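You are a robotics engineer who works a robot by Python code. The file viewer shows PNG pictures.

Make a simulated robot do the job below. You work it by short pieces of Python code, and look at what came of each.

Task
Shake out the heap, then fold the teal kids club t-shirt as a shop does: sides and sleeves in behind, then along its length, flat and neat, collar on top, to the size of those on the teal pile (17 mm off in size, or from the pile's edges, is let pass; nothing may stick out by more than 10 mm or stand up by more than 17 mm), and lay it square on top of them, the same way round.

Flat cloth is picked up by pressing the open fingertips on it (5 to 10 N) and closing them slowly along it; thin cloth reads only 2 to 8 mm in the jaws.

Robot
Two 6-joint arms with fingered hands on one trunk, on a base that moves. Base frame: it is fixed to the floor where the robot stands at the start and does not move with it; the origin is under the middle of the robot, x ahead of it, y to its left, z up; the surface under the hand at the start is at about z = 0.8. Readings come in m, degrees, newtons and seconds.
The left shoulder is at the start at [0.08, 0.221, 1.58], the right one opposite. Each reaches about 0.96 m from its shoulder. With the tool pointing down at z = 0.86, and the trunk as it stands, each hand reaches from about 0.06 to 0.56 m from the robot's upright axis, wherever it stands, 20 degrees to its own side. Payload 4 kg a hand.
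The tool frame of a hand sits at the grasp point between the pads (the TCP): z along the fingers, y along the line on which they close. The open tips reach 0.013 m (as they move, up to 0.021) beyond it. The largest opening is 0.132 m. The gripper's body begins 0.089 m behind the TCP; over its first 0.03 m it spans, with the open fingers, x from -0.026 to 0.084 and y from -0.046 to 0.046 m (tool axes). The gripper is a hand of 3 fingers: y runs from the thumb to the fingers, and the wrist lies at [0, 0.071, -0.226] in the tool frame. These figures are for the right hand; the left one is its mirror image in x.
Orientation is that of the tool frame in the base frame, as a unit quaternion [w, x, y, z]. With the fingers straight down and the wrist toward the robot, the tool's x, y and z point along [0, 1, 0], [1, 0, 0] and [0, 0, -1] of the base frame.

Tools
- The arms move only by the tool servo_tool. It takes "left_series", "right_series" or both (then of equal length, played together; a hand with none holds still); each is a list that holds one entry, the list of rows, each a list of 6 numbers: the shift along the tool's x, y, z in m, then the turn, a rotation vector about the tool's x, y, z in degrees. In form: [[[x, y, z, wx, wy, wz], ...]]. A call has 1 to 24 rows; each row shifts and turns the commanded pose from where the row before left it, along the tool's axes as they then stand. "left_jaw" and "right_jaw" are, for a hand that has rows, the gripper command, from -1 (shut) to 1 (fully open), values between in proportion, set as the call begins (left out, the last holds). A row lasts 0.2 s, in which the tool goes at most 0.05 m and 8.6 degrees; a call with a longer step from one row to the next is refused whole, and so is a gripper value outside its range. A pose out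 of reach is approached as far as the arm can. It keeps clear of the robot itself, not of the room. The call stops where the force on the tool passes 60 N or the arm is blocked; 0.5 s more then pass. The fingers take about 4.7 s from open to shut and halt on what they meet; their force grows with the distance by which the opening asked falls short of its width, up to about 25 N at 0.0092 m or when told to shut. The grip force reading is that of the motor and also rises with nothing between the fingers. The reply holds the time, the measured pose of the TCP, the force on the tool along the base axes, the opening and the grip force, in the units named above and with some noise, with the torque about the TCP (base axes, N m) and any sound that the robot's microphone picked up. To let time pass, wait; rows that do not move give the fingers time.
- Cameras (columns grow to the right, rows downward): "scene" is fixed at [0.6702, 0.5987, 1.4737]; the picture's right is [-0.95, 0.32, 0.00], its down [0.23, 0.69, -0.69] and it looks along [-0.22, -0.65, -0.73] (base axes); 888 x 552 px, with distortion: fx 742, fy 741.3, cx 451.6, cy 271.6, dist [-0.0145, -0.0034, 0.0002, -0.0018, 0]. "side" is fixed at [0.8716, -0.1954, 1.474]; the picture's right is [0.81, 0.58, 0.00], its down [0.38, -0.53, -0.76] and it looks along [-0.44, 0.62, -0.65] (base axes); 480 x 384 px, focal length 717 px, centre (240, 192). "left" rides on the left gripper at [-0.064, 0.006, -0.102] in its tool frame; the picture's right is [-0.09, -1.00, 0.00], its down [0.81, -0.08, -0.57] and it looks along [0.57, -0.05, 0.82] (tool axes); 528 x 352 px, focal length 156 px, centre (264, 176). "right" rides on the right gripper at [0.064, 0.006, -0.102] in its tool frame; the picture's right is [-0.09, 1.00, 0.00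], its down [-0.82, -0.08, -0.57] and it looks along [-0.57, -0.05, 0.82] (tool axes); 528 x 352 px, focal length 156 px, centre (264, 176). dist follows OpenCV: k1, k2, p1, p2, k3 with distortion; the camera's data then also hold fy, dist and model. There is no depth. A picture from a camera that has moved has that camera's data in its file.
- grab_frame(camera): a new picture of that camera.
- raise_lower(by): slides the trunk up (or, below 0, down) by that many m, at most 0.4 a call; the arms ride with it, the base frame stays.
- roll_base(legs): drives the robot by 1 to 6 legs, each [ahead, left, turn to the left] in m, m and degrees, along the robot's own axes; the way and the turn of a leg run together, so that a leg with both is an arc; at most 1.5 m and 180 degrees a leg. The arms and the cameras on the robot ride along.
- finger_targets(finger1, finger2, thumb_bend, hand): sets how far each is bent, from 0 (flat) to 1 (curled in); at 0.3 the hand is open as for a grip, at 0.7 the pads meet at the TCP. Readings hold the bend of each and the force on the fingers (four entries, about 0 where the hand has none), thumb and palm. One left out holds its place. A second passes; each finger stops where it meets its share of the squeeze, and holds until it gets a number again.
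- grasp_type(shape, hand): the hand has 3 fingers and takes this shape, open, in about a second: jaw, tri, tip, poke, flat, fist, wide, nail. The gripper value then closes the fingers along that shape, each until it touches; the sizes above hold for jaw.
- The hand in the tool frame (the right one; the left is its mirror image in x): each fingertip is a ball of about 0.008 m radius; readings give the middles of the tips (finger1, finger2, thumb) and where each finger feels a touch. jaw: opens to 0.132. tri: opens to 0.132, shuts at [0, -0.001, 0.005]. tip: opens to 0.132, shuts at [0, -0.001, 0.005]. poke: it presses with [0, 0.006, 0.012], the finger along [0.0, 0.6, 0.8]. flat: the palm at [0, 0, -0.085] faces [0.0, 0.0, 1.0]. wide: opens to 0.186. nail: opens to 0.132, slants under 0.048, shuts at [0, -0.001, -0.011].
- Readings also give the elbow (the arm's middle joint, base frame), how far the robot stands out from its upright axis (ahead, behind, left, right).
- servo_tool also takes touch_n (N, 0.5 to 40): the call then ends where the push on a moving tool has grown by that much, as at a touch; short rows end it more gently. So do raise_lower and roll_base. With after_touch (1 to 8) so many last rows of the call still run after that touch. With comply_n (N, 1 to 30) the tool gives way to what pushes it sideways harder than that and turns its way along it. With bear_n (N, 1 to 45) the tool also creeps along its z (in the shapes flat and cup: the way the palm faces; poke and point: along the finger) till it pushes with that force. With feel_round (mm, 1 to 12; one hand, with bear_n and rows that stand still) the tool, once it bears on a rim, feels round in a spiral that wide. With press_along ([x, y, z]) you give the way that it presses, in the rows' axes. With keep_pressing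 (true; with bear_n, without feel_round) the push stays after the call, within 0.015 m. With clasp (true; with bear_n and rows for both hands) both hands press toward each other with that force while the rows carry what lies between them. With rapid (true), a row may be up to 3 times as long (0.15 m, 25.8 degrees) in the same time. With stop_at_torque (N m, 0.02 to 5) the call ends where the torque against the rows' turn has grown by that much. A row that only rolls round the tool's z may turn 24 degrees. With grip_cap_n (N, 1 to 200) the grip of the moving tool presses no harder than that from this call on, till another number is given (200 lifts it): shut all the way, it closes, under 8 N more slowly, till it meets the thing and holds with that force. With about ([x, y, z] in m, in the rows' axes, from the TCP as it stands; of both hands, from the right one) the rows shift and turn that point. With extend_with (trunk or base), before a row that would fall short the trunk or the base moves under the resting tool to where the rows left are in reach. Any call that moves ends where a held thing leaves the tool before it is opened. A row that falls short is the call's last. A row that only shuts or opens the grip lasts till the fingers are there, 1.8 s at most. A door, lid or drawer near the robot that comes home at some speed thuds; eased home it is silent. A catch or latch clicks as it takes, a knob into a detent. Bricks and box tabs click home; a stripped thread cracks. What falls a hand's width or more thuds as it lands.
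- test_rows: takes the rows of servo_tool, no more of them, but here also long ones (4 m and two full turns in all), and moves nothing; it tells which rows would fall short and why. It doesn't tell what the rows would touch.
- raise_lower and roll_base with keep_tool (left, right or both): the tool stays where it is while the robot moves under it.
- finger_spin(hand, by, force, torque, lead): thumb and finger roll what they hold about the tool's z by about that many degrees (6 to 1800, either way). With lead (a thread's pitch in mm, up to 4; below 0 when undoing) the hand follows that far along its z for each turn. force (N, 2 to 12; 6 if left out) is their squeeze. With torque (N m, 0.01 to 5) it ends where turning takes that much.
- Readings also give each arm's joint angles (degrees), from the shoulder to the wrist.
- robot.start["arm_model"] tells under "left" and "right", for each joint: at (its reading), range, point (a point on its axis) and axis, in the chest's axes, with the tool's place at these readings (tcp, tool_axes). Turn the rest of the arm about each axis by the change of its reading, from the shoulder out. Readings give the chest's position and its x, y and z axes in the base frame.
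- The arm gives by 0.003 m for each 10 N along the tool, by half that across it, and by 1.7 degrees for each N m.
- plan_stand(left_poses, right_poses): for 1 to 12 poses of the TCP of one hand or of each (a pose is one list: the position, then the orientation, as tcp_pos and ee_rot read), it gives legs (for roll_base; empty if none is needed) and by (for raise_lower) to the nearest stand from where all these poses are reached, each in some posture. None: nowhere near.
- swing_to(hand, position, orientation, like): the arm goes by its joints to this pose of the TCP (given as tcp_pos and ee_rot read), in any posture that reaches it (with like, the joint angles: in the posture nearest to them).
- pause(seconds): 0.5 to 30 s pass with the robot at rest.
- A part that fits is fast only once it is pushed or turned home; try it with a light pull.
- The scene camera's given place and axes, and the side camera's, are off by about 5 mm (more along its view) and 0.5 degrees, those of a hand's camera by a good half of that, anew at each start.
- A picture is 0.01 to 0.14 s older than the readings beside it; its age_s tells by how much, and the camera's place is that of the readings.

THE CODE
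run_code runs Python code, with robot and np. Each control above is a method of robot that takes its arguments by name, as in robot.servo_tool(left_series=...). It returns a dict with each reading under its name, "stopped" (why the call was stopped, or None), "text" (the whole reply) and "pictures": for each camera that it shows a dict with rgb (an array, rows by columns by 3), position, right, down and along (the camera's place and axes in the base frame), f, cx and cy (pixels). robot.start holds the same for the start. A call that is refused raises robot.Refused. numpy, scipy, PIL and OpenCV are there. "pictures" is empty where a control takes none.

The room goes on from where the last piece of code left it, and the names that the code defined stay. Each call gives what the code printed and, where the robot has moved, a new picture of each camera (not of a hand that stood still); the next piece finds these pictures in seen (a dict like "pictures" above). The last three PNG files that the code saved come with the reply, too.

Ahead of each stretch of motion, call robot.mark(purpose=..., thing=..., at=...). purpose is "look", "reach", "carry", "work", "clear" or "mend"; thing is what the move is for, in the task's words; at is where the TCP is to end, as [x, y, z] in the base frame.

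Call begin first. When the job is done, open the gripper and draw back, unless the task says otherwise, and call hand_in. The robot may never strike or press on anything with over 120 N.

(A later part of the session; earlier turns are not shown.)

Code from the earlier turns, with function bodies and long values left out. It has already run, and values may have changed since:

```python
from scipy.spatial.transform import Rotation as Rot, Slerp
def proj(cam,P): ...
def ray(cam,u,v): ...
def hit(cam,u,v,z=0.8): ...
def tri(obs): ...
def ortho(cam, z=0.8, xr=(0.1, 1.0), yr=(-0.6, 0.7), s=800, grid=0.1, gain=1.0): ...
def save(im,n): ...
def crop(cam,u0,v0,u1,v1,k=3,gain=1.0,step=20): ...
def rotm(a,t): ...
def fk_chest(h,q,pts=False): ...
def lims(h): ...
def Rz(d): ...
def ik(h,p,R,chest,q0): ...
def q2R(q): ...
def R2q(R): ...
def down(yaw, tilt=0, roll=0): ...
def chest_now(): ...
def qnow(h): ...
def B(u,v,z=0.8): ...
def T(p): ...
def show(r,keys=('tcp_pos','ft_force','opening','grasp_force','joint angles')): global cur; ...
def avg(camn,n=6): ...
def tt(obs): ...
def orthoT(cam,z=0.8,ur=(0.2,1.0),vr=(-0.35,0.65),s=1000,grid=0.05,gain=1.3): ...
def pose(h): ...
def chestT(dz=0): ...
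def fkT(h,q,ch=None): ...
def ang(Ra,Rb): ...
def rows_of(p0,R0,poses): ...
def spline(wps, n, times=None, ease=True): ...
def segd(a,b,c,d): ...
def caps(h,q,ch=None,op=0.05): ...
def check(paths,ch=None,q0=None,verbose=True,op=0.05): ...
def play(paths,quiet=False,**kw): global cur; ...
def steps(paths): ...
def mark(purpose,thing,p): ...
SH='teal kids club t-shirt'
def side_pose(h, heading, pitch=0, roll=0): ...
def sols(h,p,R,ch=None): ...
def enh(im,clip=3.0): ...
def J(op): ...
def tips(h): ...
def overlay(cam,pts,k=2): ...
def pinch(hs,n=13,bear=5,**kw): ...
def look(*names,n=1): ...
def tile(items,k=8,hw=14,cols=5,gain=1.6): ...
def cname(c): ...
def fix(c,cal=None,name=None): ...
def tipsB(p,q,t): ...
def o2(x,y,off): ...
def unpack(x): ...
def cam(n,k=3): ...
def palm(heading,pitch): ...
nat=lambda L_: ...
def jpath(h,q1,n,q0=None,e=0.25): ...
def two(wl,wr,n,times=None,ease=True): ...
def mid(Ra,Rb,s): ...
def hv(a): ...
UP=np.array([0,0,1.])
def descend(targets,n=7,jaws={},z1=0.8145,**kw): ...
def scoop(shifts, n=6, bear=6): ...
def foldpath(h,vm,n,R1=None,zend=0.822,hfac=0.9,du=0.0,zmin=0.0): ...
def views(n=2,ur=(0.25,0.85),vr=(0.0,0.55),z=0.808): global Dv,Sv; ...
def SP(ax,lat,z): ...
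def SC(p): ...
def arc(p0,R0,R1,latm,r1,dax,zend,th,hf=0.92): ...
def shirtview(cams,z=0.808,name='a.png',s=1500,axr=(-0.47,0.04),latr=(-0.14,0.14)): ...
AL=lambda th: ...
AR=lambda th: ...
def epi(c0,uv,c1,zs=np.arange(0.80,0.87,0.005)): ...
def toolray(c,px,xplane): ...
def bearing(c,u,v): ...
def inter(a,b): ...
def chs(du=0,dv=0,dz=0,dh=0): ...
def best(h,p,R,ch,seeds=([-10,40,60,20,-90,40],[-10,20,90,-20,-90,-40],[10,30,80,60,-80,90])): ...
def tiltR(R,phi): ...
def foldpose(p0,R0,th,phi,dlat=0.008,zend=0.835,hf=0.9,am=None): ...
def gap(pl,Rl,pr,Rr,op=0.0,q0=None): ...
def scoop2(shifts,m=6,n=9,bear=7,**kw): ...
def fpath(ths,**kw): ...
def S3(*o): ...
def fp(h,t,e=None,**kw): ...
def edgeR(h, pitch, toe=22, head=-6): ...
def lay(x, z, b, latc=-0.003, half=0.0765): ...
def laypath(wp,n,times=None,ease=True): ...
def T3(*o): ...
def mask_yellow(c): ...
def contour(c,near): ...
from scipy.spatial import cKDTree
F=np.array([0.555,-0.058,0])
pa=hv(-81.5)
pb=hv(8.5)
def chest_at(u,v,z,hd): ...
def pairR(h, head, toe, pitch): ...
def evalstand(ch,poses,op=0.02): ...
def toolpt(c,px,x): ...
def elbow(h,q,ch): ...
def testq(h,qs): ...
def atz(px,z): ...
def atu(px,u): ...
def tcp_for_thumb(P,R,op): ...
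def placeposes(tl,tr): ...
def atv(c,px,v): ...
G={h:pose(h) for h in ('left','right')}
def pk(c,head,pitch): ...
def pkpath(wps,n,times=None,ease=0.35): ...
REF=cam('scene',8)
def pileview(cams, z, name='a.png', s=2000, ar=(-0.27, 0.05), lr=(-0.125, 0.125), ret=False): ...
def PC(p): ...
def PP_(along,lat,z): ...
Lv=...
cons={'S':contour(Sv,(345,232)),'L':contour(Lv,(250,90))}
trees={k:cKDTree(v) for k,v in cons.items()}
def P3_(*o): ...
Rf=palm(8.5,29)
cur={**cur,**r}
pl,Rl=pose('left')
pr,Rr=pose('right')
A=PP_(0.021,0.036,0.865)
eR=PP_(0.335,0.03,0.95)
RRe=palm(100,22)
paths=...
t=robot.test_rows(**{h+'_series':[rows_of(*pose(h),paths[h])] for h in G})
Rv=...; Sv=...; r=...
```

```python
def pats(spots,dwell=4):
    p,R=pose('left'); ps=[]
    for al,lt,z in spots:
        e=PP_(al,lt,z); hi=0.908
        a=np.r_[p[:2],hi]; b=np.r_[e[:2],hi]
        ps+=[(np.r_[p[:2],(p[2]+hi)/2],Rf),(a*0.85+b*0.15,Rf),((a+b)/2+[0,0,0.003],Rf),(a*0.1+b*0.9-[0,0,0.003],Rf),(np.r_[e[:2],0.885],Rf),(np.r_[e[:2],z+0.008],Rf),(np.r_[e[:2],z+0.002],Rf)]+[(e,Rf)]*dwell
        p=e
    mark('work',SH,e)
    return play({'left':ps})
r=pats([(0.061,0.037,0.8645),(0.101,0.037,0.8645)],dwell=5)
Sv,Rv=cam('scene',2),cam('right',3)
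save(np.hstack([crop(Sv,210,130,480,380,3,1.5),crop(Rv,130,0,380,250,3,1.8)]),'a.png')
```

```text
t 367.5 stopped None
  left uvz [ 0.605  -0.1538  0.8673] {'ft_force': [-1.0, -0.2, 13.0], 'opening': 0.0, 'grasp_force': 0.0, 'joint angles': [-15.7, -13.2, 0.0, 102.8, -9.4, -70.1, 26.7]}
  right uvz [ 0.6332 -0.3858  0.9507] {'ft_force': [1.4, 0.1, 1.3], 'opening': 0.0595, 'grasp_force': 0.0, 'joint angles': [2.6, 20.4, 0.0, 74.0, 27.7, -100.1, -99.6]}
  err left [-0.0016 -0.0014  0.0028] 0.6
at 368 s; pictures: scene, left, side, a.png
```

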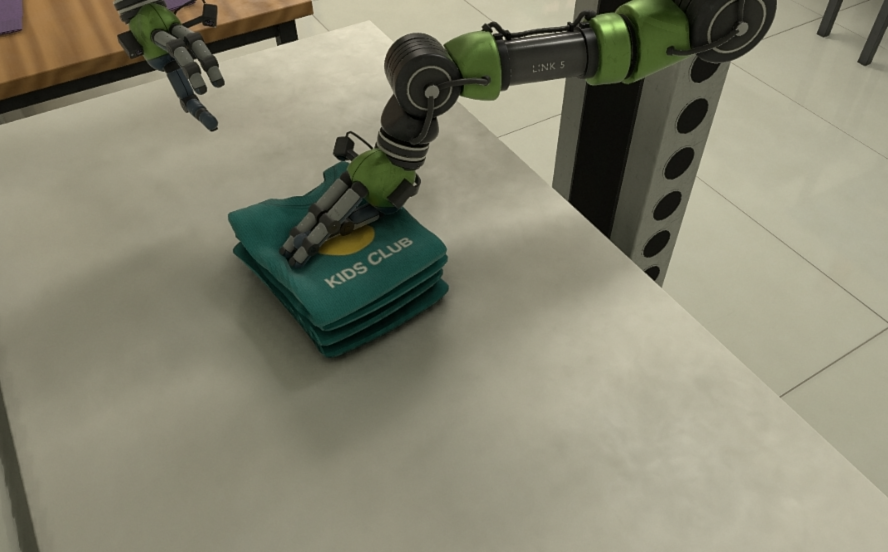

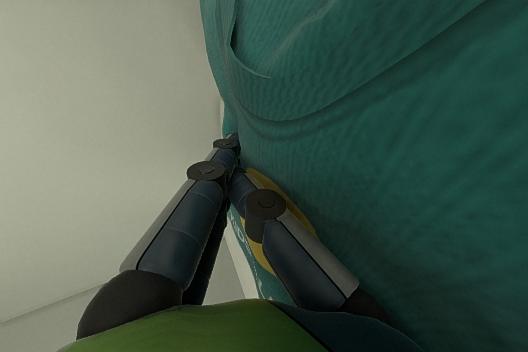

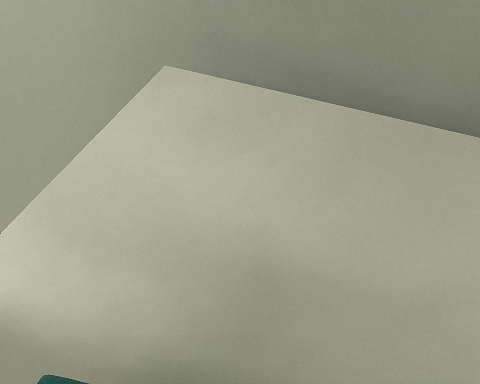

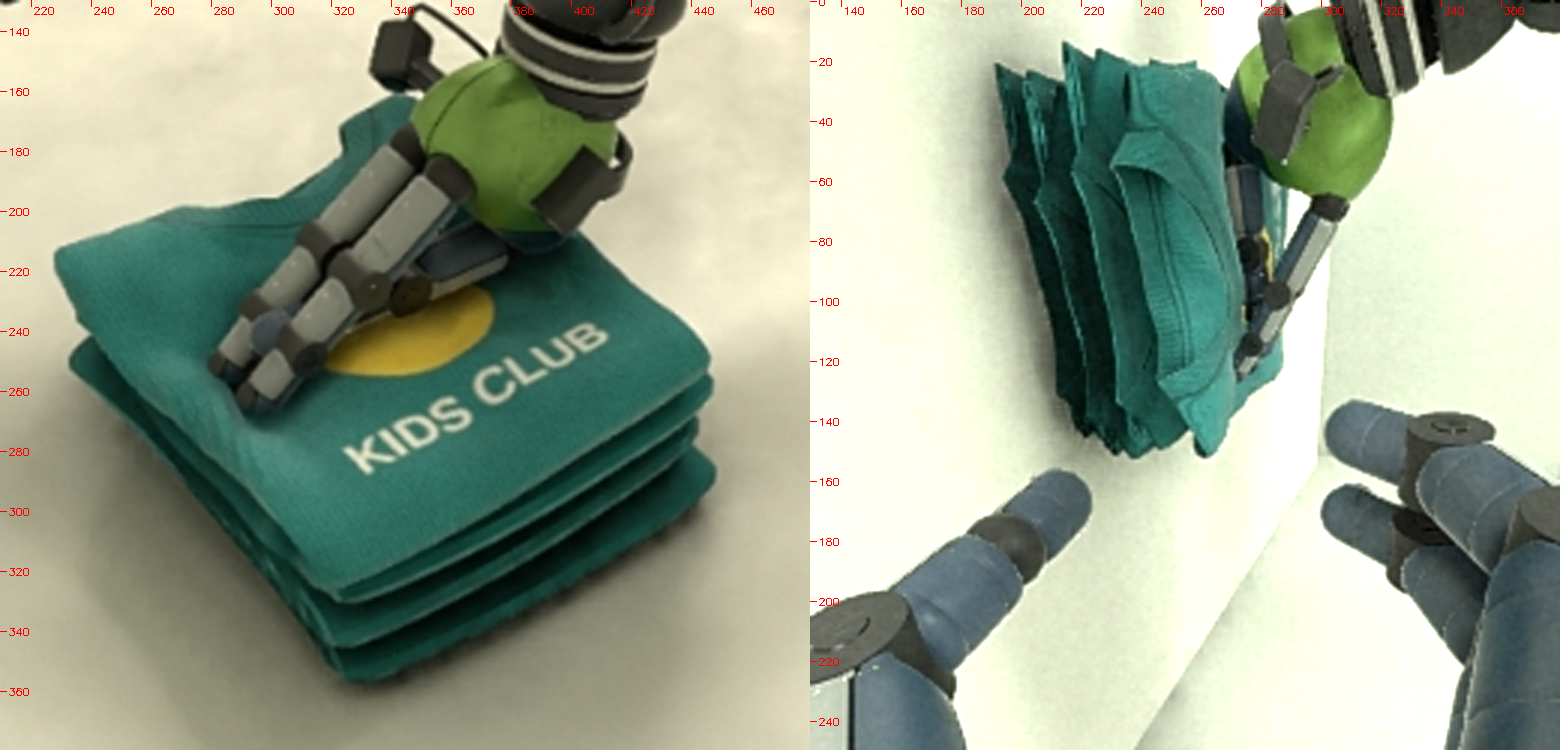

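```python
r=pats([(0.143,0.041,0.865),(0.183,0.046,0.8635)],dwell=5)
p,R=pose('left'); e=PP_(0.15,-0.16,0.96)
ps=spline([(p,R),(p+[0,0,0.045],R),(PP_(0.17,-0.06,0.945),R),(e,R)],10,times=[0,1.2,2.6,3.8])
mark('clear',SH,e)
t=robot.test_rows(left_series=[rows_of(p,R,ps)]); print(t['text'][:200])
if t['text'].startswith('every'):
    r=play({'left':ps})
    Sv,Rv,Lv,Dv=cam('scene',8),cam('right',6),cam('left',6),cam('side',4)
    save(np.hstack([crop(Sv,210,130,480,380,3,1.5),crop(Rv,170,0,320,166,4.5,1.8)[np.r_[0:747,[746]*3]]]),'a.png')
    save(crop(Lv,130,0,400,200,4,1.9,10),'b.png')
```

```text
t 373.1 stopped None
  left uvz [ 0.6283 -0.2321  0.8598] {'ft_force': [2.8, -0.5, 3.6], 'opening': 0.0, 'grasp_force': 0.1, 'joint angles': [-27.0, -5.0, 0.0, 94.6, -12.4, -73.5, 38.0]}
  right uvz [ 0.6336 -0.3858  0.9506] {'ft_force': [2.1, -0.1, 1.1], 'opening': 0.0595, 'grasp_force': 0.1, 'joint angles': [2.6, 20.2, 0.0, 74.4, 27.7, -100.3, -99.5]}
  err left [ 0.0008  0.0001 -0.0037] 1.0
every row is in reach
left fingertips at the last pose, as now bent (base frame): [[0.483, -0.138, 0.967], [0.458, -0.121, 0.949], [0.466, -0.131, 0.994]]
Traceback (most recent call last):
  File "code181", line 7, in <module>
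    r=play({'left':ps})
  File "code9", line 76, in play
    r=robot.servo_tool(**{h+'_series':[R[h]] for h in R},**kw)
Refused: row 6 steps farther than a row can; nothing moved
at 374 s; pictures: scene, left, side
```

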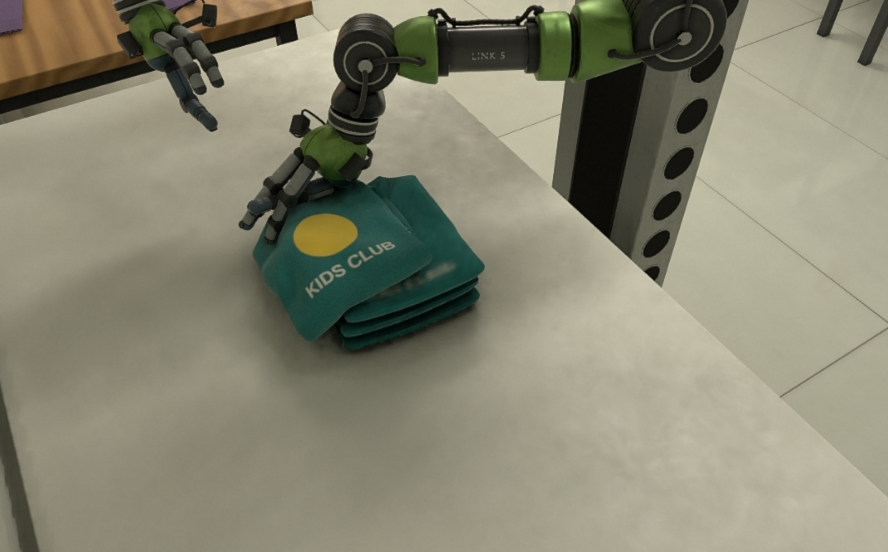

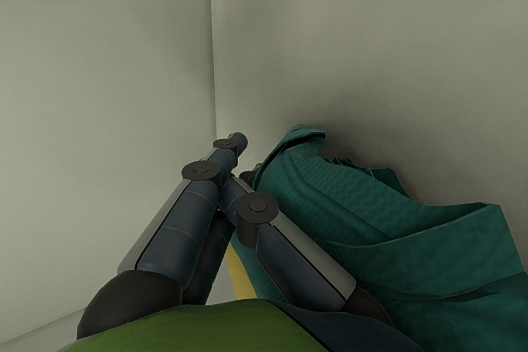

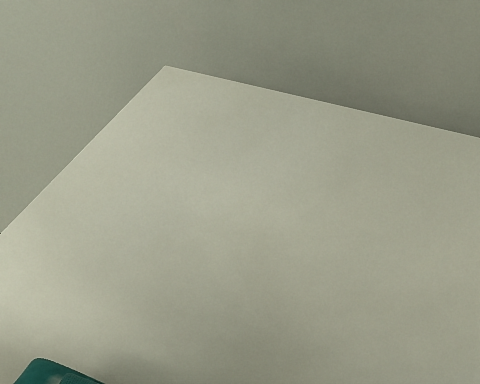

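```python
import inspect
S=cam('scene',4); Lc=cam('left',3); Rc=cam('right',3); Sd=cam('side',3)
save(np.hstack([crop(S,260,130,540,380,3,1.4),crop(REF,260,130,540,380,3,1.4)]),'a.png')
save(np.vstack([crop(Lc,0,0,528,352,2,1.3,40),crop(Rc,0,0,528,352,2,1.3,40)]),'b.png')
save(S['rgb'],'c.png')
r=robot.pause(seconds=0.5) if False else None
for h in ('left','right'): print(h,pose(h)[0].round(4),PC(pose(h)[0]),cur[h+'_ft_force'],cur[h+'_finger forces'])
print(cur['text'])
```

```text
left [ 0.6283 -0.2321  0.8598] [0.1831 0.0468 0.8598] [2.8, -0.5, 3.6] [0.0, 0.0, 0.1, 0.0, 0.1, 0.0]
right [ 0.6336 -0.3858  0.9506] [0.3358 0.0293 0.9506] [2.1, -0.1, 1.1] [0.0, 0.1, 0.0, 0.1, 0.0, 0.0]
time: 373.1
left_tcp_pos: [0.6632, -0.0941, 0.8598]
left_ee_rot: [0.283, 0.493, 0.712, 0.413]
left_ft_force: [2.8, -0.5, 3.6]
left_mean force: [3.64, -0.87, 6.8]
left_moment: [0.01, 0.17, 0.09]
left_opening: 0.0
left_grasp_force: 0.1
left_shape: flat
left_bend: [0.58, 0.74, 0.11]
left_finger forces: [0.0, 0.0, 0.1, 0.0, 0.1, 0.0]
left_fingertips: [[-0.0121, 0.0201, 0.0161], [0.0118, -0.0068, 0.0086], [0.0, 0.0371, -0.0086]]
left_joint angles: [-27.0, -5.0, 0.0, 94.6, -12.4, -73.5, 38.0]
left_elbow: [0.182, -0.061, 1.074]
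right_tcp_pos: [0.7008, -0.2432, 0.9506]
right_ee_rot: [-0.109, -0.159, 0.813, 0.549]
right_ft_force: [2.1, -0.1, 1.1]
right_mean force: [1.89, -0.1, 1.11]
right_moment: [-0.09, 0.04, 0.25]
right_opening: 0.0595
right_grasp_force: 0.1
right_shape: jaw
right_bend: [0.52, 0.52, 0.52]
right_finger forces: [0.0, 0.1, 0.0, 0.1, 0.0, 0.0]
right_fingertips: [[0.0115, 0.0385, 0.0049], [-0.0116, 0.0376, 0.0053], [0.0003, -0.0386, 0.0038]]
right_joint angles: [2.6, 20.2, 0.0, 74.4, 27.7, -100.3, -99.5]
right_elbow: [0.428, -0.466, 1.112]
left joints allow a turn about the tool's z of: [230.0, -100.0]
trunk travel left (down, up): [-0.704, 0.136]
robot x, y, heading: [0.1413, -0.2924, 11.7]
stands out: [0.63, 0.29, 0.32, 0.3]
chest position: [0.1455, -0.2916, 1.451]
chest axes: [[0.9797, 0.2007, -0.002], [-0.2007, 0.9797, 0.0004], [0.002, 0.0, 1.0]]
at 374 s; pictures: a.png, b.png, c.png
```

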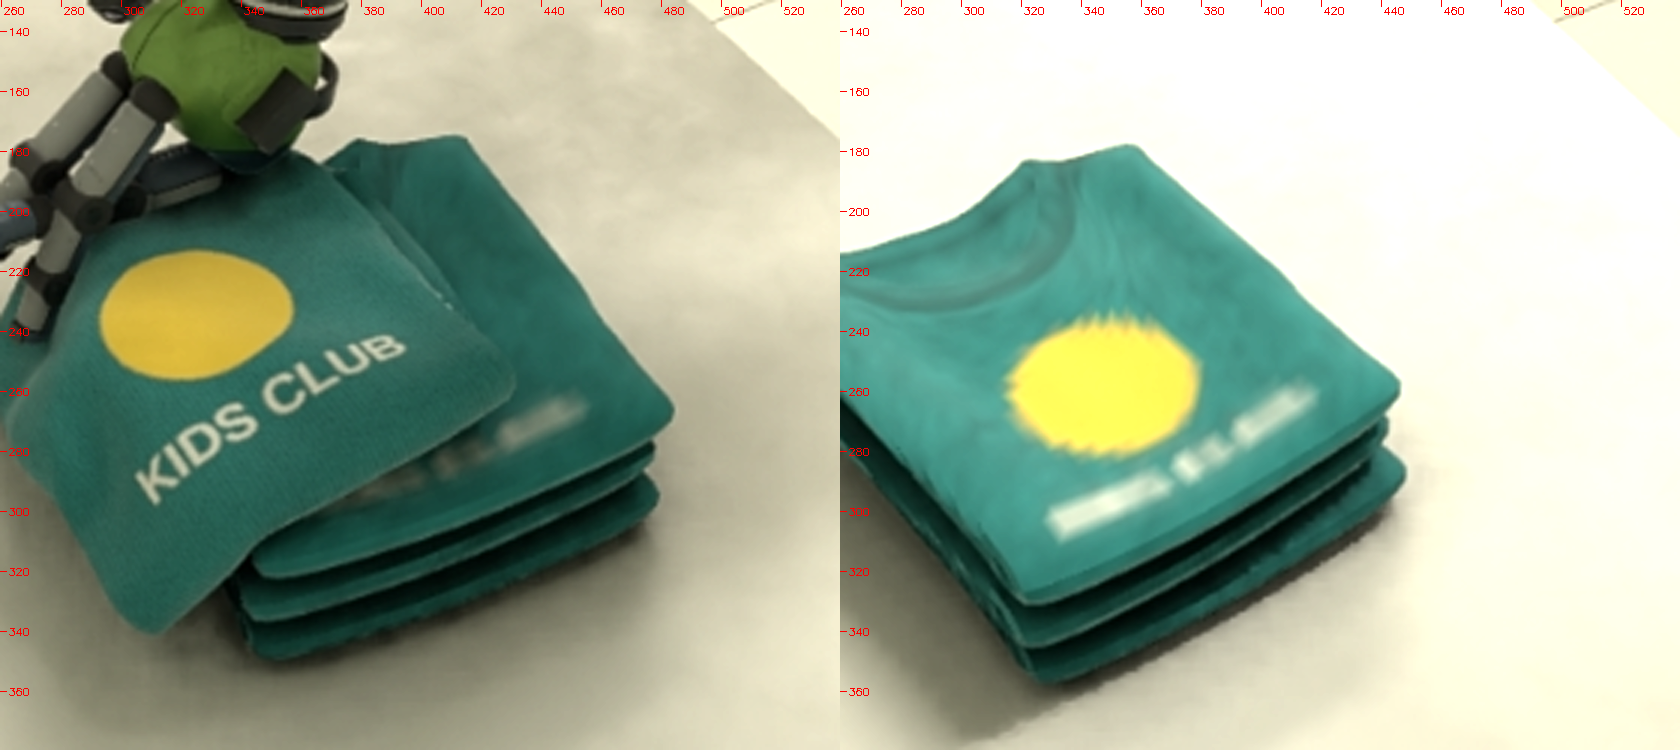

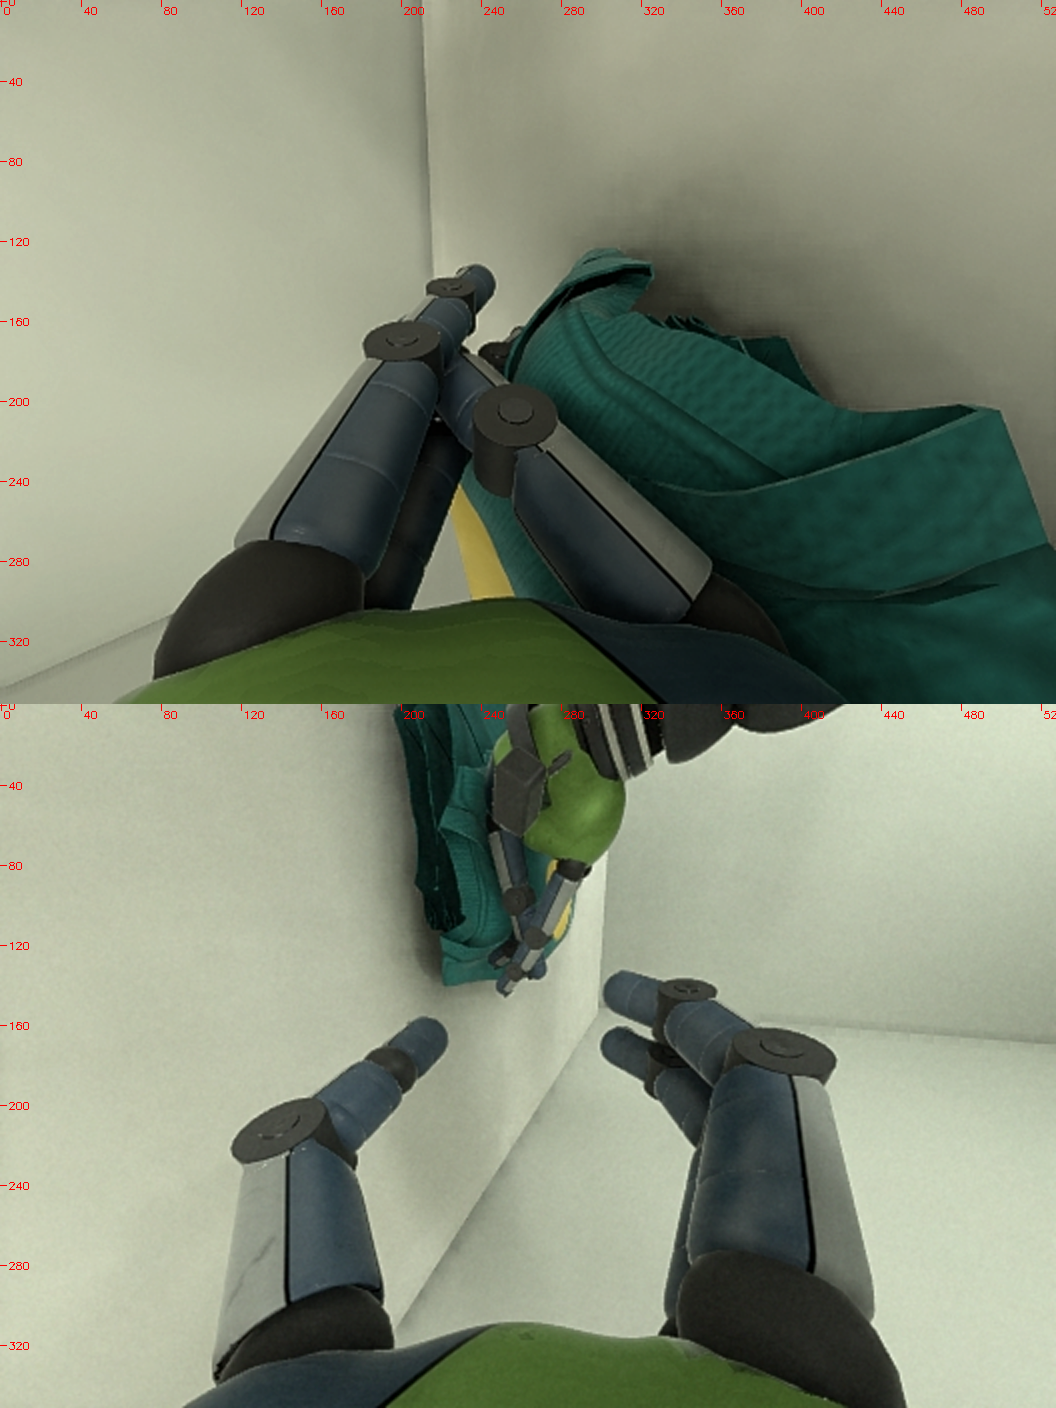

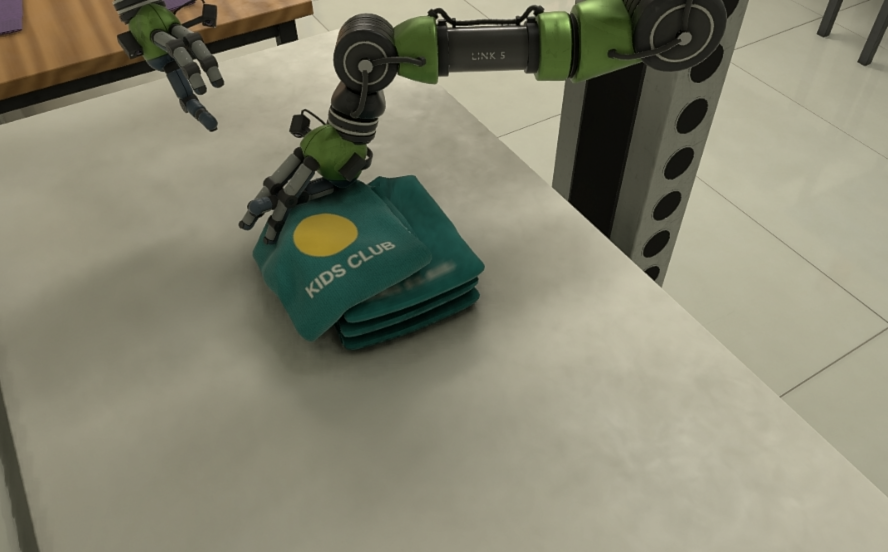

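```python
old=[(446.5,259),(322,331),(358,178),(322,183)]
new=[(484.3,267),(349,322.5),(413.5,175),(379,176)]
zz=[0.853,0.853,0.853,0.856]
A0=np.array([T(hit(REF,*p,z))[:2] for p,z in zip(old,zz)]); A1=np.array([T(hit(S,*p,z))[:2] for p,z in zip(new,zz)])
print(A0.round(4),A1.round(4))
def rigid(A0,A1):
    a=A0-A0.mean(0); b=A1-A1.mean(0); th=np.arctan2((a[:,0]*b[:,1]-a[:,1]*b[:,0]).sum(),(a*b).sum())
    Rm=np.array([[np.cos(th),-np.sin(th)],[np.sin(th),np.cos(th)]]); t=A1.mean(0)-Rm@A0.mean(0)
    return np.degrees(th),Rm,t,np.linalg.norm(A0@Rm.T+t-A1,axis=1).round(4)
th,Rm,t,e=rigid(A0,A1); C0=PP_(0.105,0,0)[:2]
print(th,e,'centre',C0,Rm@C0+t,Rm@C0+t-C0,'F',Rm@F[:2]+t)
save(np.hstack([pileview([S],0.853,s=1800,ar=(-0.30,0.06),lr=(-0.19,0.17),ret=True),pileview([S],0.885,s=1800,ar=(-0.30,0.06),lr=(-0.19,0.17),ret=True)]),'a.png')
save(crop(Rc,180,0,340,160,6,1.6,20),'b.png')
save(crop(S,220,100,440,360,4,1.6,20),'c.png')
```

```text
[[ 0.47   -0.0788]
 [ 0.6398 -0.0541]
 [ 0.4933 -0.2667]
 [ 0.5392 -0.278 ]] [[ 0.439  -0.045 ]
 [ 0.6098 -0.05  ]
 [ 0.4279 -0.2348]
 [ 0.4693 -0.2528]]
-10.33756168525269 [0.0008 0.001  0.0011 0.0013] centre [ 0.57051999 -0.16184667] [ 0.52225302 -0.144484  ] [-0.04826697  0.01736267] F [ 0.52561995 -0.039538  ]
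at 374 s; pictures: a.png, b.png, c.png
```

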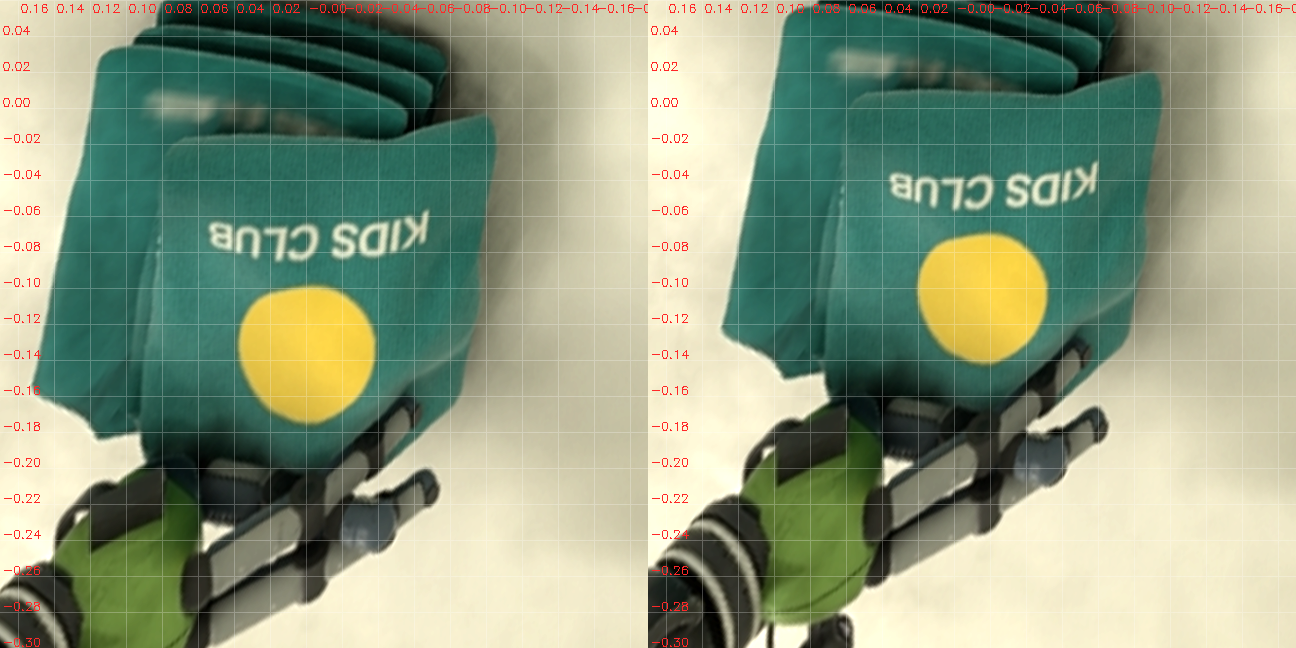

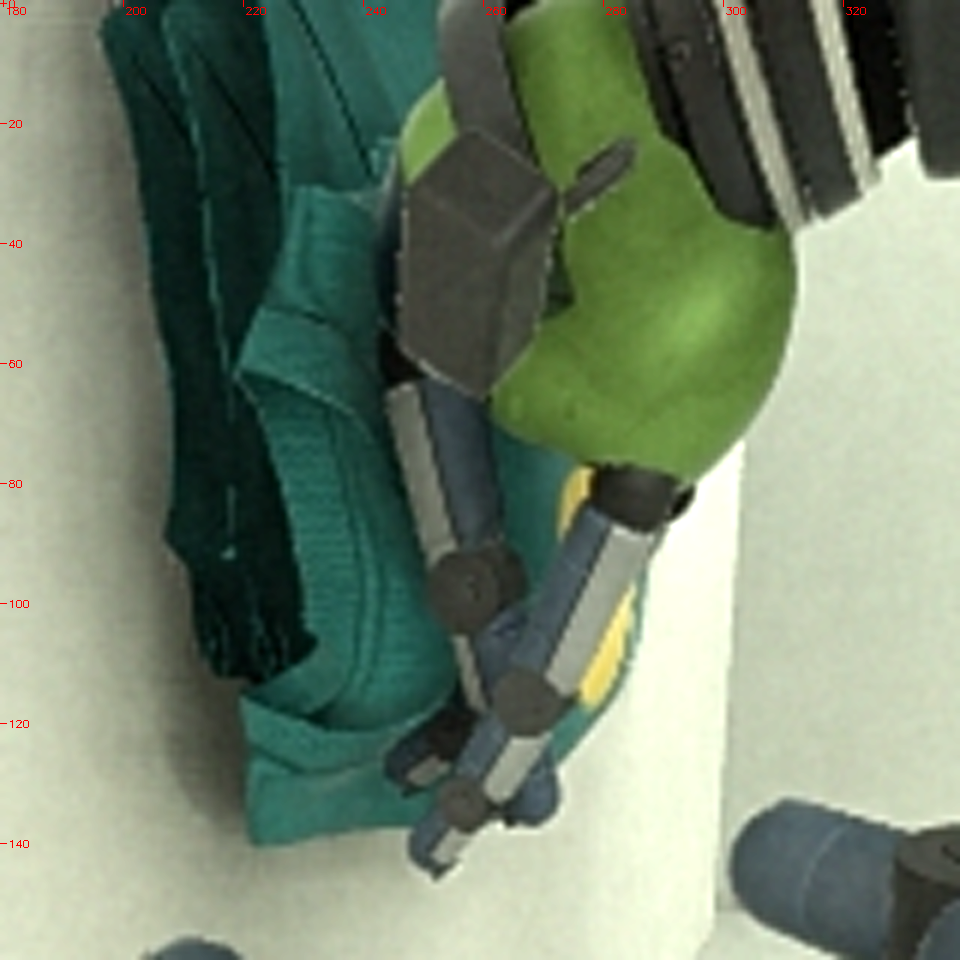

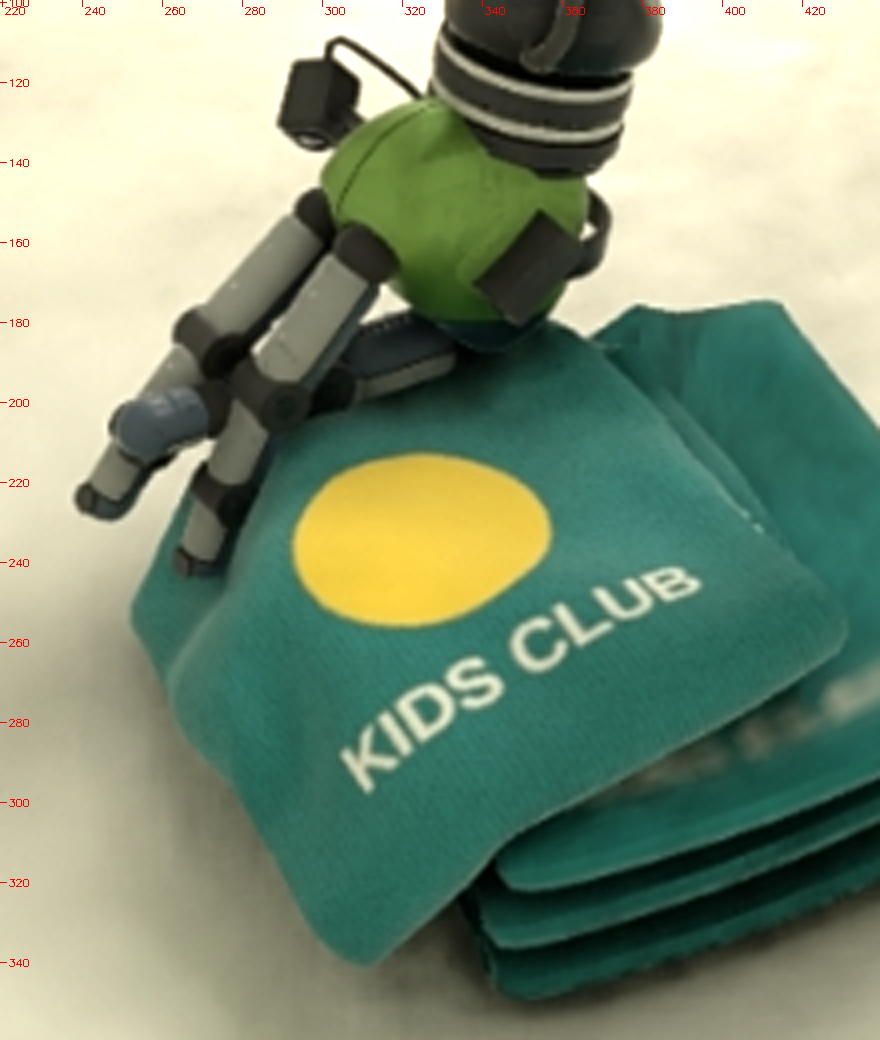

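```python
F0,pa0,pb0=F.copy(),pa.copy(),pb.copy()
F1=np.r_[Rm@F[:2]+t,0]; H1=8.5+th
print(F0,F1,H1)
def pusher(head,pitch):
    z=hv(head)*np.cos(np.radians(pitch))-UP*np.sin(np.radians(pitch)); y=hv(head+90); return np.stack([np.cross(y,z),y,z],1)
def PF(Fc,H,al,lt,z): return Fc+al*hv(H-90)+lt*hv(H)+[0,0,z]
for pit in (35,45,55):
    p0,R0=pose('left'); Rp=pusher(H1,pit)
    hov=PF(F1,H1,0.105,-0.135,0.885)
    L=[(p0+[0,0,d],R0) for d in (0.004,0.012,0.025,0.042)]
    L+=spline([(p0+[0,0,0.042],R0),(p0+[-0.03,0.012,0.075],mid(R0,Rp,0.12) if 'a' in inspect.signature(mid).parameters or len(inspect.signature(mid).parameters)>2 else R0),(hov+[0.03,-0.02,0.04],mid(R0,Rp,0.8) if len(inspect.signature(mid).parameters)>2 else Rp),(hov,Rp)],14,ease=False)
    L2=spline([(hov,Rp),(PF(F1,H1,0.105,-0.112,0.83),Rp),(PF(F0,8.5,0.105,-0.10,0.83),pusher(8.5,pit))],6)
    print('pitch',pit); steps({'left':L+L2}); Q=check({'left':L+L2})
    print(robot.test_rows(left_series=[rows_of(p0,R0,L+L2)])['text'][:600])
```

```text
[ 0.555 -0.058  0.   ] [ 0.52561995 -0.039538    0.        ] -1.8375616852526893
pitch 35
left 24 max step 0.0314 6.08
left maxerr 0.0000 at 7 qmin [-27. -48.  95. -12. -83.   6.] qmax [ 36.  -4. 128.  78. -19.  49.] maxdq 19.2 end [-17. -34. 103.  72. -19.  34.]
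arm gap [0.06 3.   4.   5.  ]
left hand would fall short: row 17, 18, 19, 20 (row 17: the arm would meet the robot's body; short by 0.019 m and 6.0 degrees; another posture of the arm reaches the last pose; with extend_with the robot looks for a place from which the rows are in reach)
left fingertips at the last pose, as now bent (base frame): [[0.509, -0.046, 0.828], [0.499, -0.074, 0.812], [0.477, -0.04, 0.833]]
pitch 45
left 24 max step 0.0314 6.09
left maxerr 0.0000 at 7 qmin [-27. -46.  95. -12. -84.  25.] qmax [ 25.  -4. 130.  62. -31.  61.] maxdq 13.6 end [-12. -33. 108.  50. -31.  61.]
arm gap [0.06 3.   4.   5.  ]
left hand would fall short: row 17, 18, 19, 20 (row 17: the arm would meet the robot's body; short by 0.009 m and 3.0 degrees; another posture of the arm reaches the last pose; with extend_with the robot looks for a place from which the rows are in reach)
left fingertips at the last pose, as now bent (base frame): [[0.508, -0.046, 0.825], [0.497, -0.075, 0.812], [0.478, -0.04, 0.834]]
pitch 55
left 24 max step 0.0314 6.16
left maxerr 0.0000 at 8 qmin [-27. -43.  95. -12. -86.  36.] qmax [ 18.  -4. 132.  53. -45.  74.] maxdq 10.4 end [ -9. -30. 111.  42. -45.  74.]
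arm gap [0.06 3.   4.   5.  ]
left hand would fall short: row 18 (row 18: the arm would meet the robot's body; short by 0.022 m and 6.0 degrees; another posture of the arm reaches the last pose; with extend_with the robot looks for a place from which the rows are in reach)
left fingertips at the last pose, as now bent (base frame): [[0.508, -0.046, 0.822], [0.494, -0.076, 0.813], [0.479, -0.039, 0.835]]
at 374 s; pictures: scene, side
```

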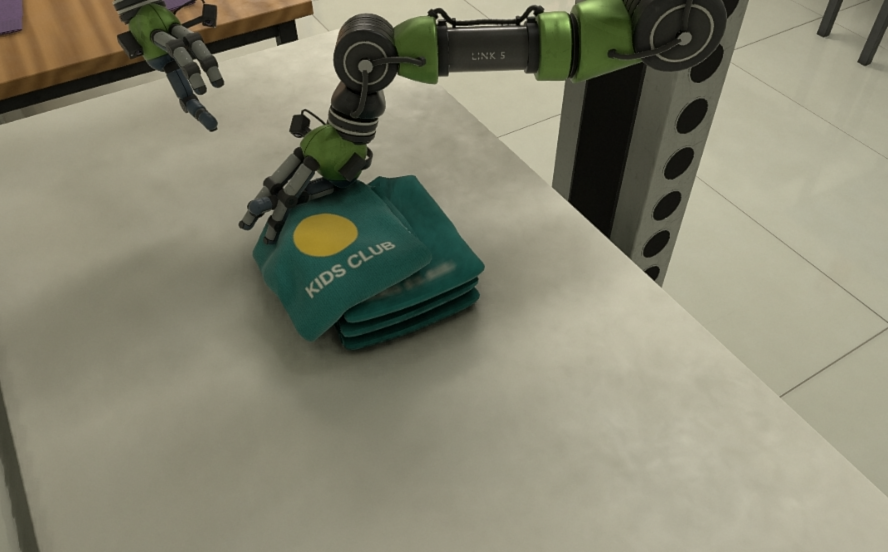

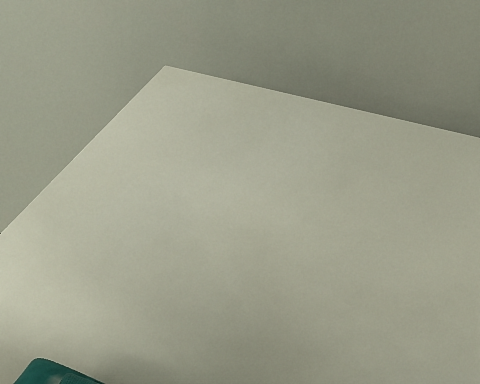

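```python
p0,R0=pose('left'); pr,Rr=pose('right')
def sl_(Ra,Rb,a): return Slerp([0,1],Rot.from_matrix([Ra,Rb]))(a).as_matrix()
for pit in (42,48,52):
    Rp=pusher(H1+4,pit)
    hov=PF(F1,H1,0.10,-0.123,0.845)
    L=[(p0+[0,0,d],R0) for d in (0.004,0.012,0.025,0.042)]
    L+=spline([(p0+[0,0,0.042],R0),(p0+[-0.035,0.02,0.072],sl_(R0,Rp,0.14)),(hov+[0.06,-0.01,0.065],sl_(R0,Rp,0.72)),(hov+[0.01,0,0.032],sl_(R0,Rp,0.94)),(hov,Rp)],15,ease=False)
    L2=spline([(hov,Rp),(PF(F1,H1,0.10,-0.112,0.83),Rp),(PF(F0,8.5,0.10,-0.104,0.83),pusher(12.5,pit))],5)
    print('pitch',pit); steps({'left':L+L2}); Q=check({'left':L+L2})
    print([elbow('left',q,chestT()).tolist() for q in Q['left'][14:21]])
    print(robot.test_rows(left_series=[rows_of(p0,R0,L+L2)])['text'][:300])
    Rh=palm(98.5,29); hp=PF(F0,8.5,0.045,0.0,0.876)
    Rr_=spline([(pr,Rr),(hp+[0.01,-0.06,0.06],Rh),(hp,Rh)],12)
    check({'right':Rr_},q0={'left':Q['left'][-1]},op=0.02)
print(robot.test_rows(right_series=[rows_of(pr,Rr,Rr_)])['text'][:300])
```

```text
pitch 42
left 24 max step 0.0338 5.85
left maxerr 0.0000 at 8 qmin [-27. -44.  95. -12. -82.  22.] qmax [ 20.  -4. 125.  67. -21.  66.] maxdq 14.2 end [-18. -34. 107.  47. -21.  66.]
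arm gap [0.06 3.   4.   5.  ]
[[-0.126, 0.22, -0.318], [-0.14, 0.203, -0.309], [-0.149, 0.181, -0.301], [-0.151, 0.159, -0.296], [-0.141, 0.141, -0.299], [-0.134, 0.15, -0.306], [-0.134, 0.177, -0.311]]
left hand would fall short: row 18, 19 (row 18: the arm would meet the robot's body; short by 0.02 m and 6.0 degrees; another posture of the arm reaches the last pose; with extend_with the robot looks for a place from which the rows are in reach)
left fingertips at the last pose, as now bent (base f
right maxerr 0.0000 at 9 qmin [-33.  16.  62.  20. -99. -97.] qmax [  0.  22.  82.  27. -76. -69.] maxdq 4.9 end [-33.  22.  62.  20. -76. -69.]
arm gap [ 0.042 11.     4.     4.   ]
pitch 48
left 24 max step 0.0339 5.88
left maxerr 0.0000 at 9 qmin [-27. -43.  95. -12. -84.  34.] qmax [ 17.  -4. 126.  60. -30.  74.] maxdq 13.0 end [-14. -33. 109.  42. -30.  74.]
arm gap [0.06 3.   4.   5.  ]
[[-0.115, 0.223, -0.325], [-0.13, 0.209, -0.316], [-0.141, 0.19, -0.307], [-0.145, 0.17, -0.302], [-0.139, 0.154, -0.303], [-0.131, 0.162, -0.31], [-0.128, 0.182, -0.315]]
left hand would fall short: row 18, 19 (row 18: the arm would meet the robot's body; short by 0.014 m and 4.0 degrees; another posture of the arm reaches the last pose; with extend_with the robot looks for a place from which the rows are in reach)
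left fingertips at the last pose, as now bent (base 
right maxerr 0.0000 at 9 qmin [-33.  16.  62.  20. -99. -97.] qmax [  0.  22.  82.  27. -76. -69.] maxdq 4.9 end [-33.  22.  62.  20. -76. -69.]
arm gap [ 0.033 11.     4.     4.   ]
pitch 52
left 24 max step 0.034 5.92
left maxerr 0.0000 at 10 qmin [-27. -41.  95. -12. -84.  36.] qmax [ 15.  -4. 127.  56. -36.  78.] maxdq 11.7 end [-13. -32. 110.  40. -36.  78.]
arm gap [0.06 3.   4.   5.  ]
[[-0.107, 0.225, -0.33], [-0.122, 0.212, -0.321], [-0.134, 0.195, -0.313], [-0.139, 0.177, -0.307], [-0.135, 0.162, -0.307], [-0.127, 0.168, -0.314], [-0.123, 0.186, -0.319]]
left hand would fall short: row 18, 19 (row 18: the arm would meet the robot's body; short by 0.008 m and 2.0 degrees; another posture of the arm reaches the last pose; with extend_with the robot looks for a place from which the rows are in reach)
left fingertips at the last pose, as now bent (base 
right maxerr 0.0000 at 9 qmin [-33.  16.  62.  20. -99. -97.] qmax [  0.  22.  82.  27. -76. -69.] maxdq 4.9 end [-33.  22.  62.  20. -76. -69.]
arm gap [ 0.027 11.     4.     4.   ]
right hand would fall short: row 8, 9, 10, 11, 12 (row 8: the arm would meet the other arm; short by 0.02 m and 1.0 degrees; the last pose is in reach with the trunk moved by -0.1 m; with extend_with the robot looks for a place from which the rows are in reach)
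right fingertips at the last pose, as
at 374 s; pictures: scene, side
```

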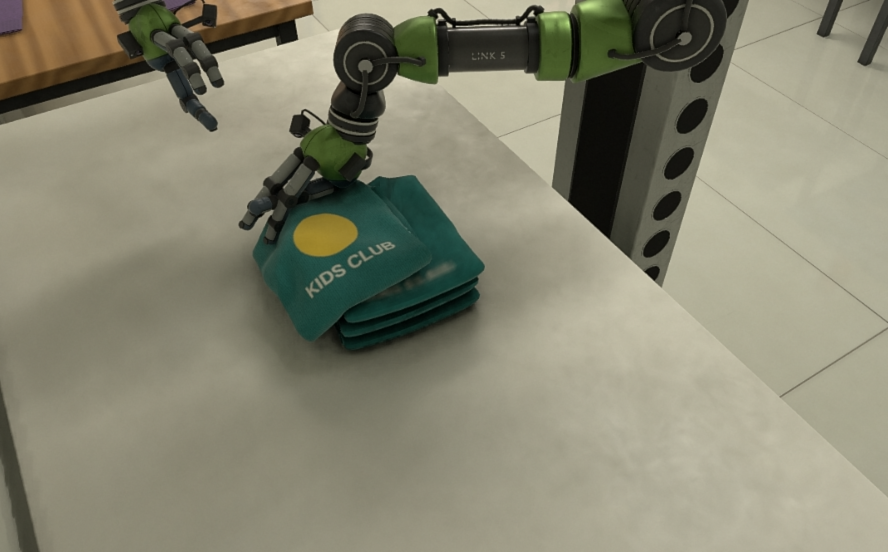

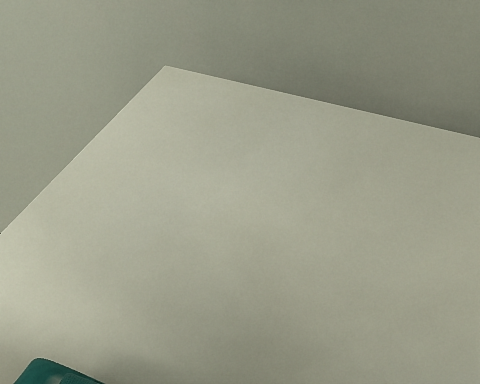

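```python
ch=chestT(); print(ch[0])
for dz in (0.05,0.07,0.09):
  ch2=(ch[0]+[0,0,dz],ch[1])
  for pit,al in ((45,0.105),(45,0.12),(50,0.112)):
    Rp=pusher(H1+4,pit); hov=PF(F1,H1,al,-0.123,0.845); ps=p0+[0,0,dz]
    L=spline([(ps,R0),(hov+[0.07,-0.02,0.07],sl_(R0,Rp,0.66)),(hov+[0.01,0,0.032],sl_(R0,Rp,0.94)),(hov,Rp)],14,ease=False)
    L2=spline([(hov,Rp),(PF(F1,H1,al,-0.112,0.83),Rp),(PF(F0,8.5,al,-0.104,0.83),pusher(12.5,pit))],5)
    Q=check({'left':L+L2},ch=ch2,verbose=False); E=np.array([elbow('left',q,ch2) for q in Q['left']])
    i=E[:,1].argmin()
    q,e=ik('right',hp,Rh,ch2,np.array([-33,22,0,62,20,-76,-69.])) if len(qnow('right'))==7 else ik('right',hp,Rh,ch2,np.array([-33,22,62,20,-76,-69.]))
    print(dz,pit,al,'elbow',E[i],Q['left'][i].round(),'right',q.round(),round(e,4))
```

```text
[ 0.0805917  -0.31576223  1.451     ]
0.05 45 0.105 elbow [-0.126  0.165 -0.314] [ 15. -39. 104.  67. -54.  23.] right [-33.  25.  49.  21. -67. -73.] 0.0
0.05 45 0.12 elbow [-0.135  0.203 -0.312] [  5. -40. 104.  69. -45.  27.] right [-33.  25.  49.  21. -67. -73.] 0.0
0.05 50 0.112 elbow [-0.128  0.187 -0.316] [  9. -39. 106.  61. -52.  35.] right [-33.  25.  49.  21. -67. -73.] 0.0
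0.07 45 0.105 elbow [-0.118  0.168 -0.32 ] [ 15. -38.  99.  69. -53.  20.] right [-33.  28.  41.  22. -62. -75.] 0.0
0.07 45 0.12 elbow [-0.126  0.204 -0.318] [  5. -38.  99.  71. -44.  23.] right [-33.  28.  41.  22. -62. -75.] 0.0
0.07 50 0.112 elbow [-0.119  0.189 -0.321] [  9. -37. 102.  63. -51.  32.] right [-33.  28.  41.  22. -62. -75.] 0.0
0.09 45 0.105 elbow [-0.108  0.17  -0.326] [ 15. -36.  94.  71. -52.  16.] right [-33.  32.  30.  23. -55. -78.] 0.0
0.09 45 0.12 elbow [-0.116  0.205 -0.325] [  5. -36.  94.  74. -43.  19.] right [-33.  32.  30.  23. -55. -78.] 0.0
0.09 50 0.112 elbow [-0.11   0.19  -0.327] [  9. -36.  97.  66. -50.  28.] right [-33.  32.  30.  23. -55. -78.] 0.0
at 374 s; pictures: none, as the robot has not moved
```

```python
pit=42; al=0.122
Rp=pusher(H1+4,pit); hov=PF(F1,H1,al,-0.123,0.845)
L=[(p0+[0,0,d],R0) for d in (0.004,0.012,0.025,0.042)]
L+=spline([(p0+[0,0,0.042],R0),(p0+[-0.035,0.015,0.072],sl_(R0,Rp,0.14)),(hov+[0.06,-0.01,0.065],sl_(R0,Rp,0.72)),(hov+[0.01,0,0.032],sl_(R0,Rp,0.94)),(hov,Rp)],14,ease=False)
Rh=palm(98.5,29); pre=PF(F0,8.5,0.16,0.005,0.945)
Rr_=[(pr,Rr)]*8+spline([(pr,Rr),(pre,Rh)],10)
P={'left':L,'right':Rr_}; steps(P); Q=check(P,op=0.02)
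tx=robot.test_rows(left_series=[rows_of(p0,R0,L)],right_series=[rows_of(pr,Rr,Rr_)])['text']; print(tx[:500])
if 'fall short' not in tx:
    mark('mend',SH,hov)
    r=robot.grasp_type(shape='flat',hand='right'); show(r); print(r['right_bend'],r['right_fingertips'])
    r=play(P)
    print(r['left_bend'],r['left_fingertips'])
```

```text
left 18 max step 0.0352 6.27
right 18 max step 0.0236 0.96
left maxerr 0.0000 at 9 qmin [-27. -45.  95. -12. -82.  30.] qmax [  3.  -4. 125.  67. -45.  55.] maxdq 10.7 end [  3. -44. 113.  67. -45.  30.]
right maxerr 0.0000 at 13 qmin [ -20.   16.   73.   21. -100. -100.] qmax [  2.  21.  83.  28. -94. -77.] maxdq 3.1 end [-20.  16.  83.  21. -94. -77.]
arm gap [0.064 3.    4.    5.   ]
every row is in reach
left fingertips at the last pose, as now bent (base frame): [[0.436, -0.044, 0.841], [0.422, -0.072, 0.827], [0.406, -0.034, 0.849]]
right fingertips at the last pose, as now bent (base frame): [[0.597, -0.069, 0.975], [0.619, -0.061, 0.975], [0.622, -0.101, 0.908]]
t 374.8 stopped None
  left uvz [ 0.6278 -0.2318  0.8589] {'ft_force': [2.1, -0.7, 2.8], 'opening': 0.0, 'grasp_force': 0.1, 'joint angles': [-27.0, -5.0, 0.0, 94.6, -12.3, -73.7, 38.0]}
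  right uvz [ 0.6338 -0.3858  0.9505] {'ft_force': [2.1, 0.1, 1.1], 'opening': 0.0, 'grasp_force': 0.0, 'joint angles': [2.6, 20.2, 0.0, 74.4, 27.7, -100.3, -99.5]}
[0.56, 0.56, 0.0] [[0.0122, 0.0233, 0.0158], [-0.012, 0.0245, 0.0156], [0.0002, 0.0226, 0.0022]]
t 379.6 stopped None
  left uvz [ 0.3987 -0.1558  0.8433] {'ft_force': [1.9, -0.4, -0.5], 'opening': 0.0, 'grasp_force': 0.2, 'joint angles': [4.0, -44.5, 0.0, 112.6, 68.0, -45.1, 28.6]}
  right uvz [ 0.583  -0.2146  0.9444] {'ft_force': [1.9, 0.1, 0.7], 'opening': 0.0, 'grasp_force': 0.1, 'joint angles': [-20.2, 15.1, 0.0, 84.0, 20.8, -94.6, -76.3]}
  err left [-0.0001  0.0018 -0.0017] 0.2
  err right [-0.0006  0.001  -0.0006] 0.2
[0.58, 0.69, 0.7] [[-0.0114, 0.0196, 0.0161], [0.0123, 0.0, 0.0125], [0.0003, 0.0368, -0.0145]]
at 380 s; pictures: scene, right, left, side
```

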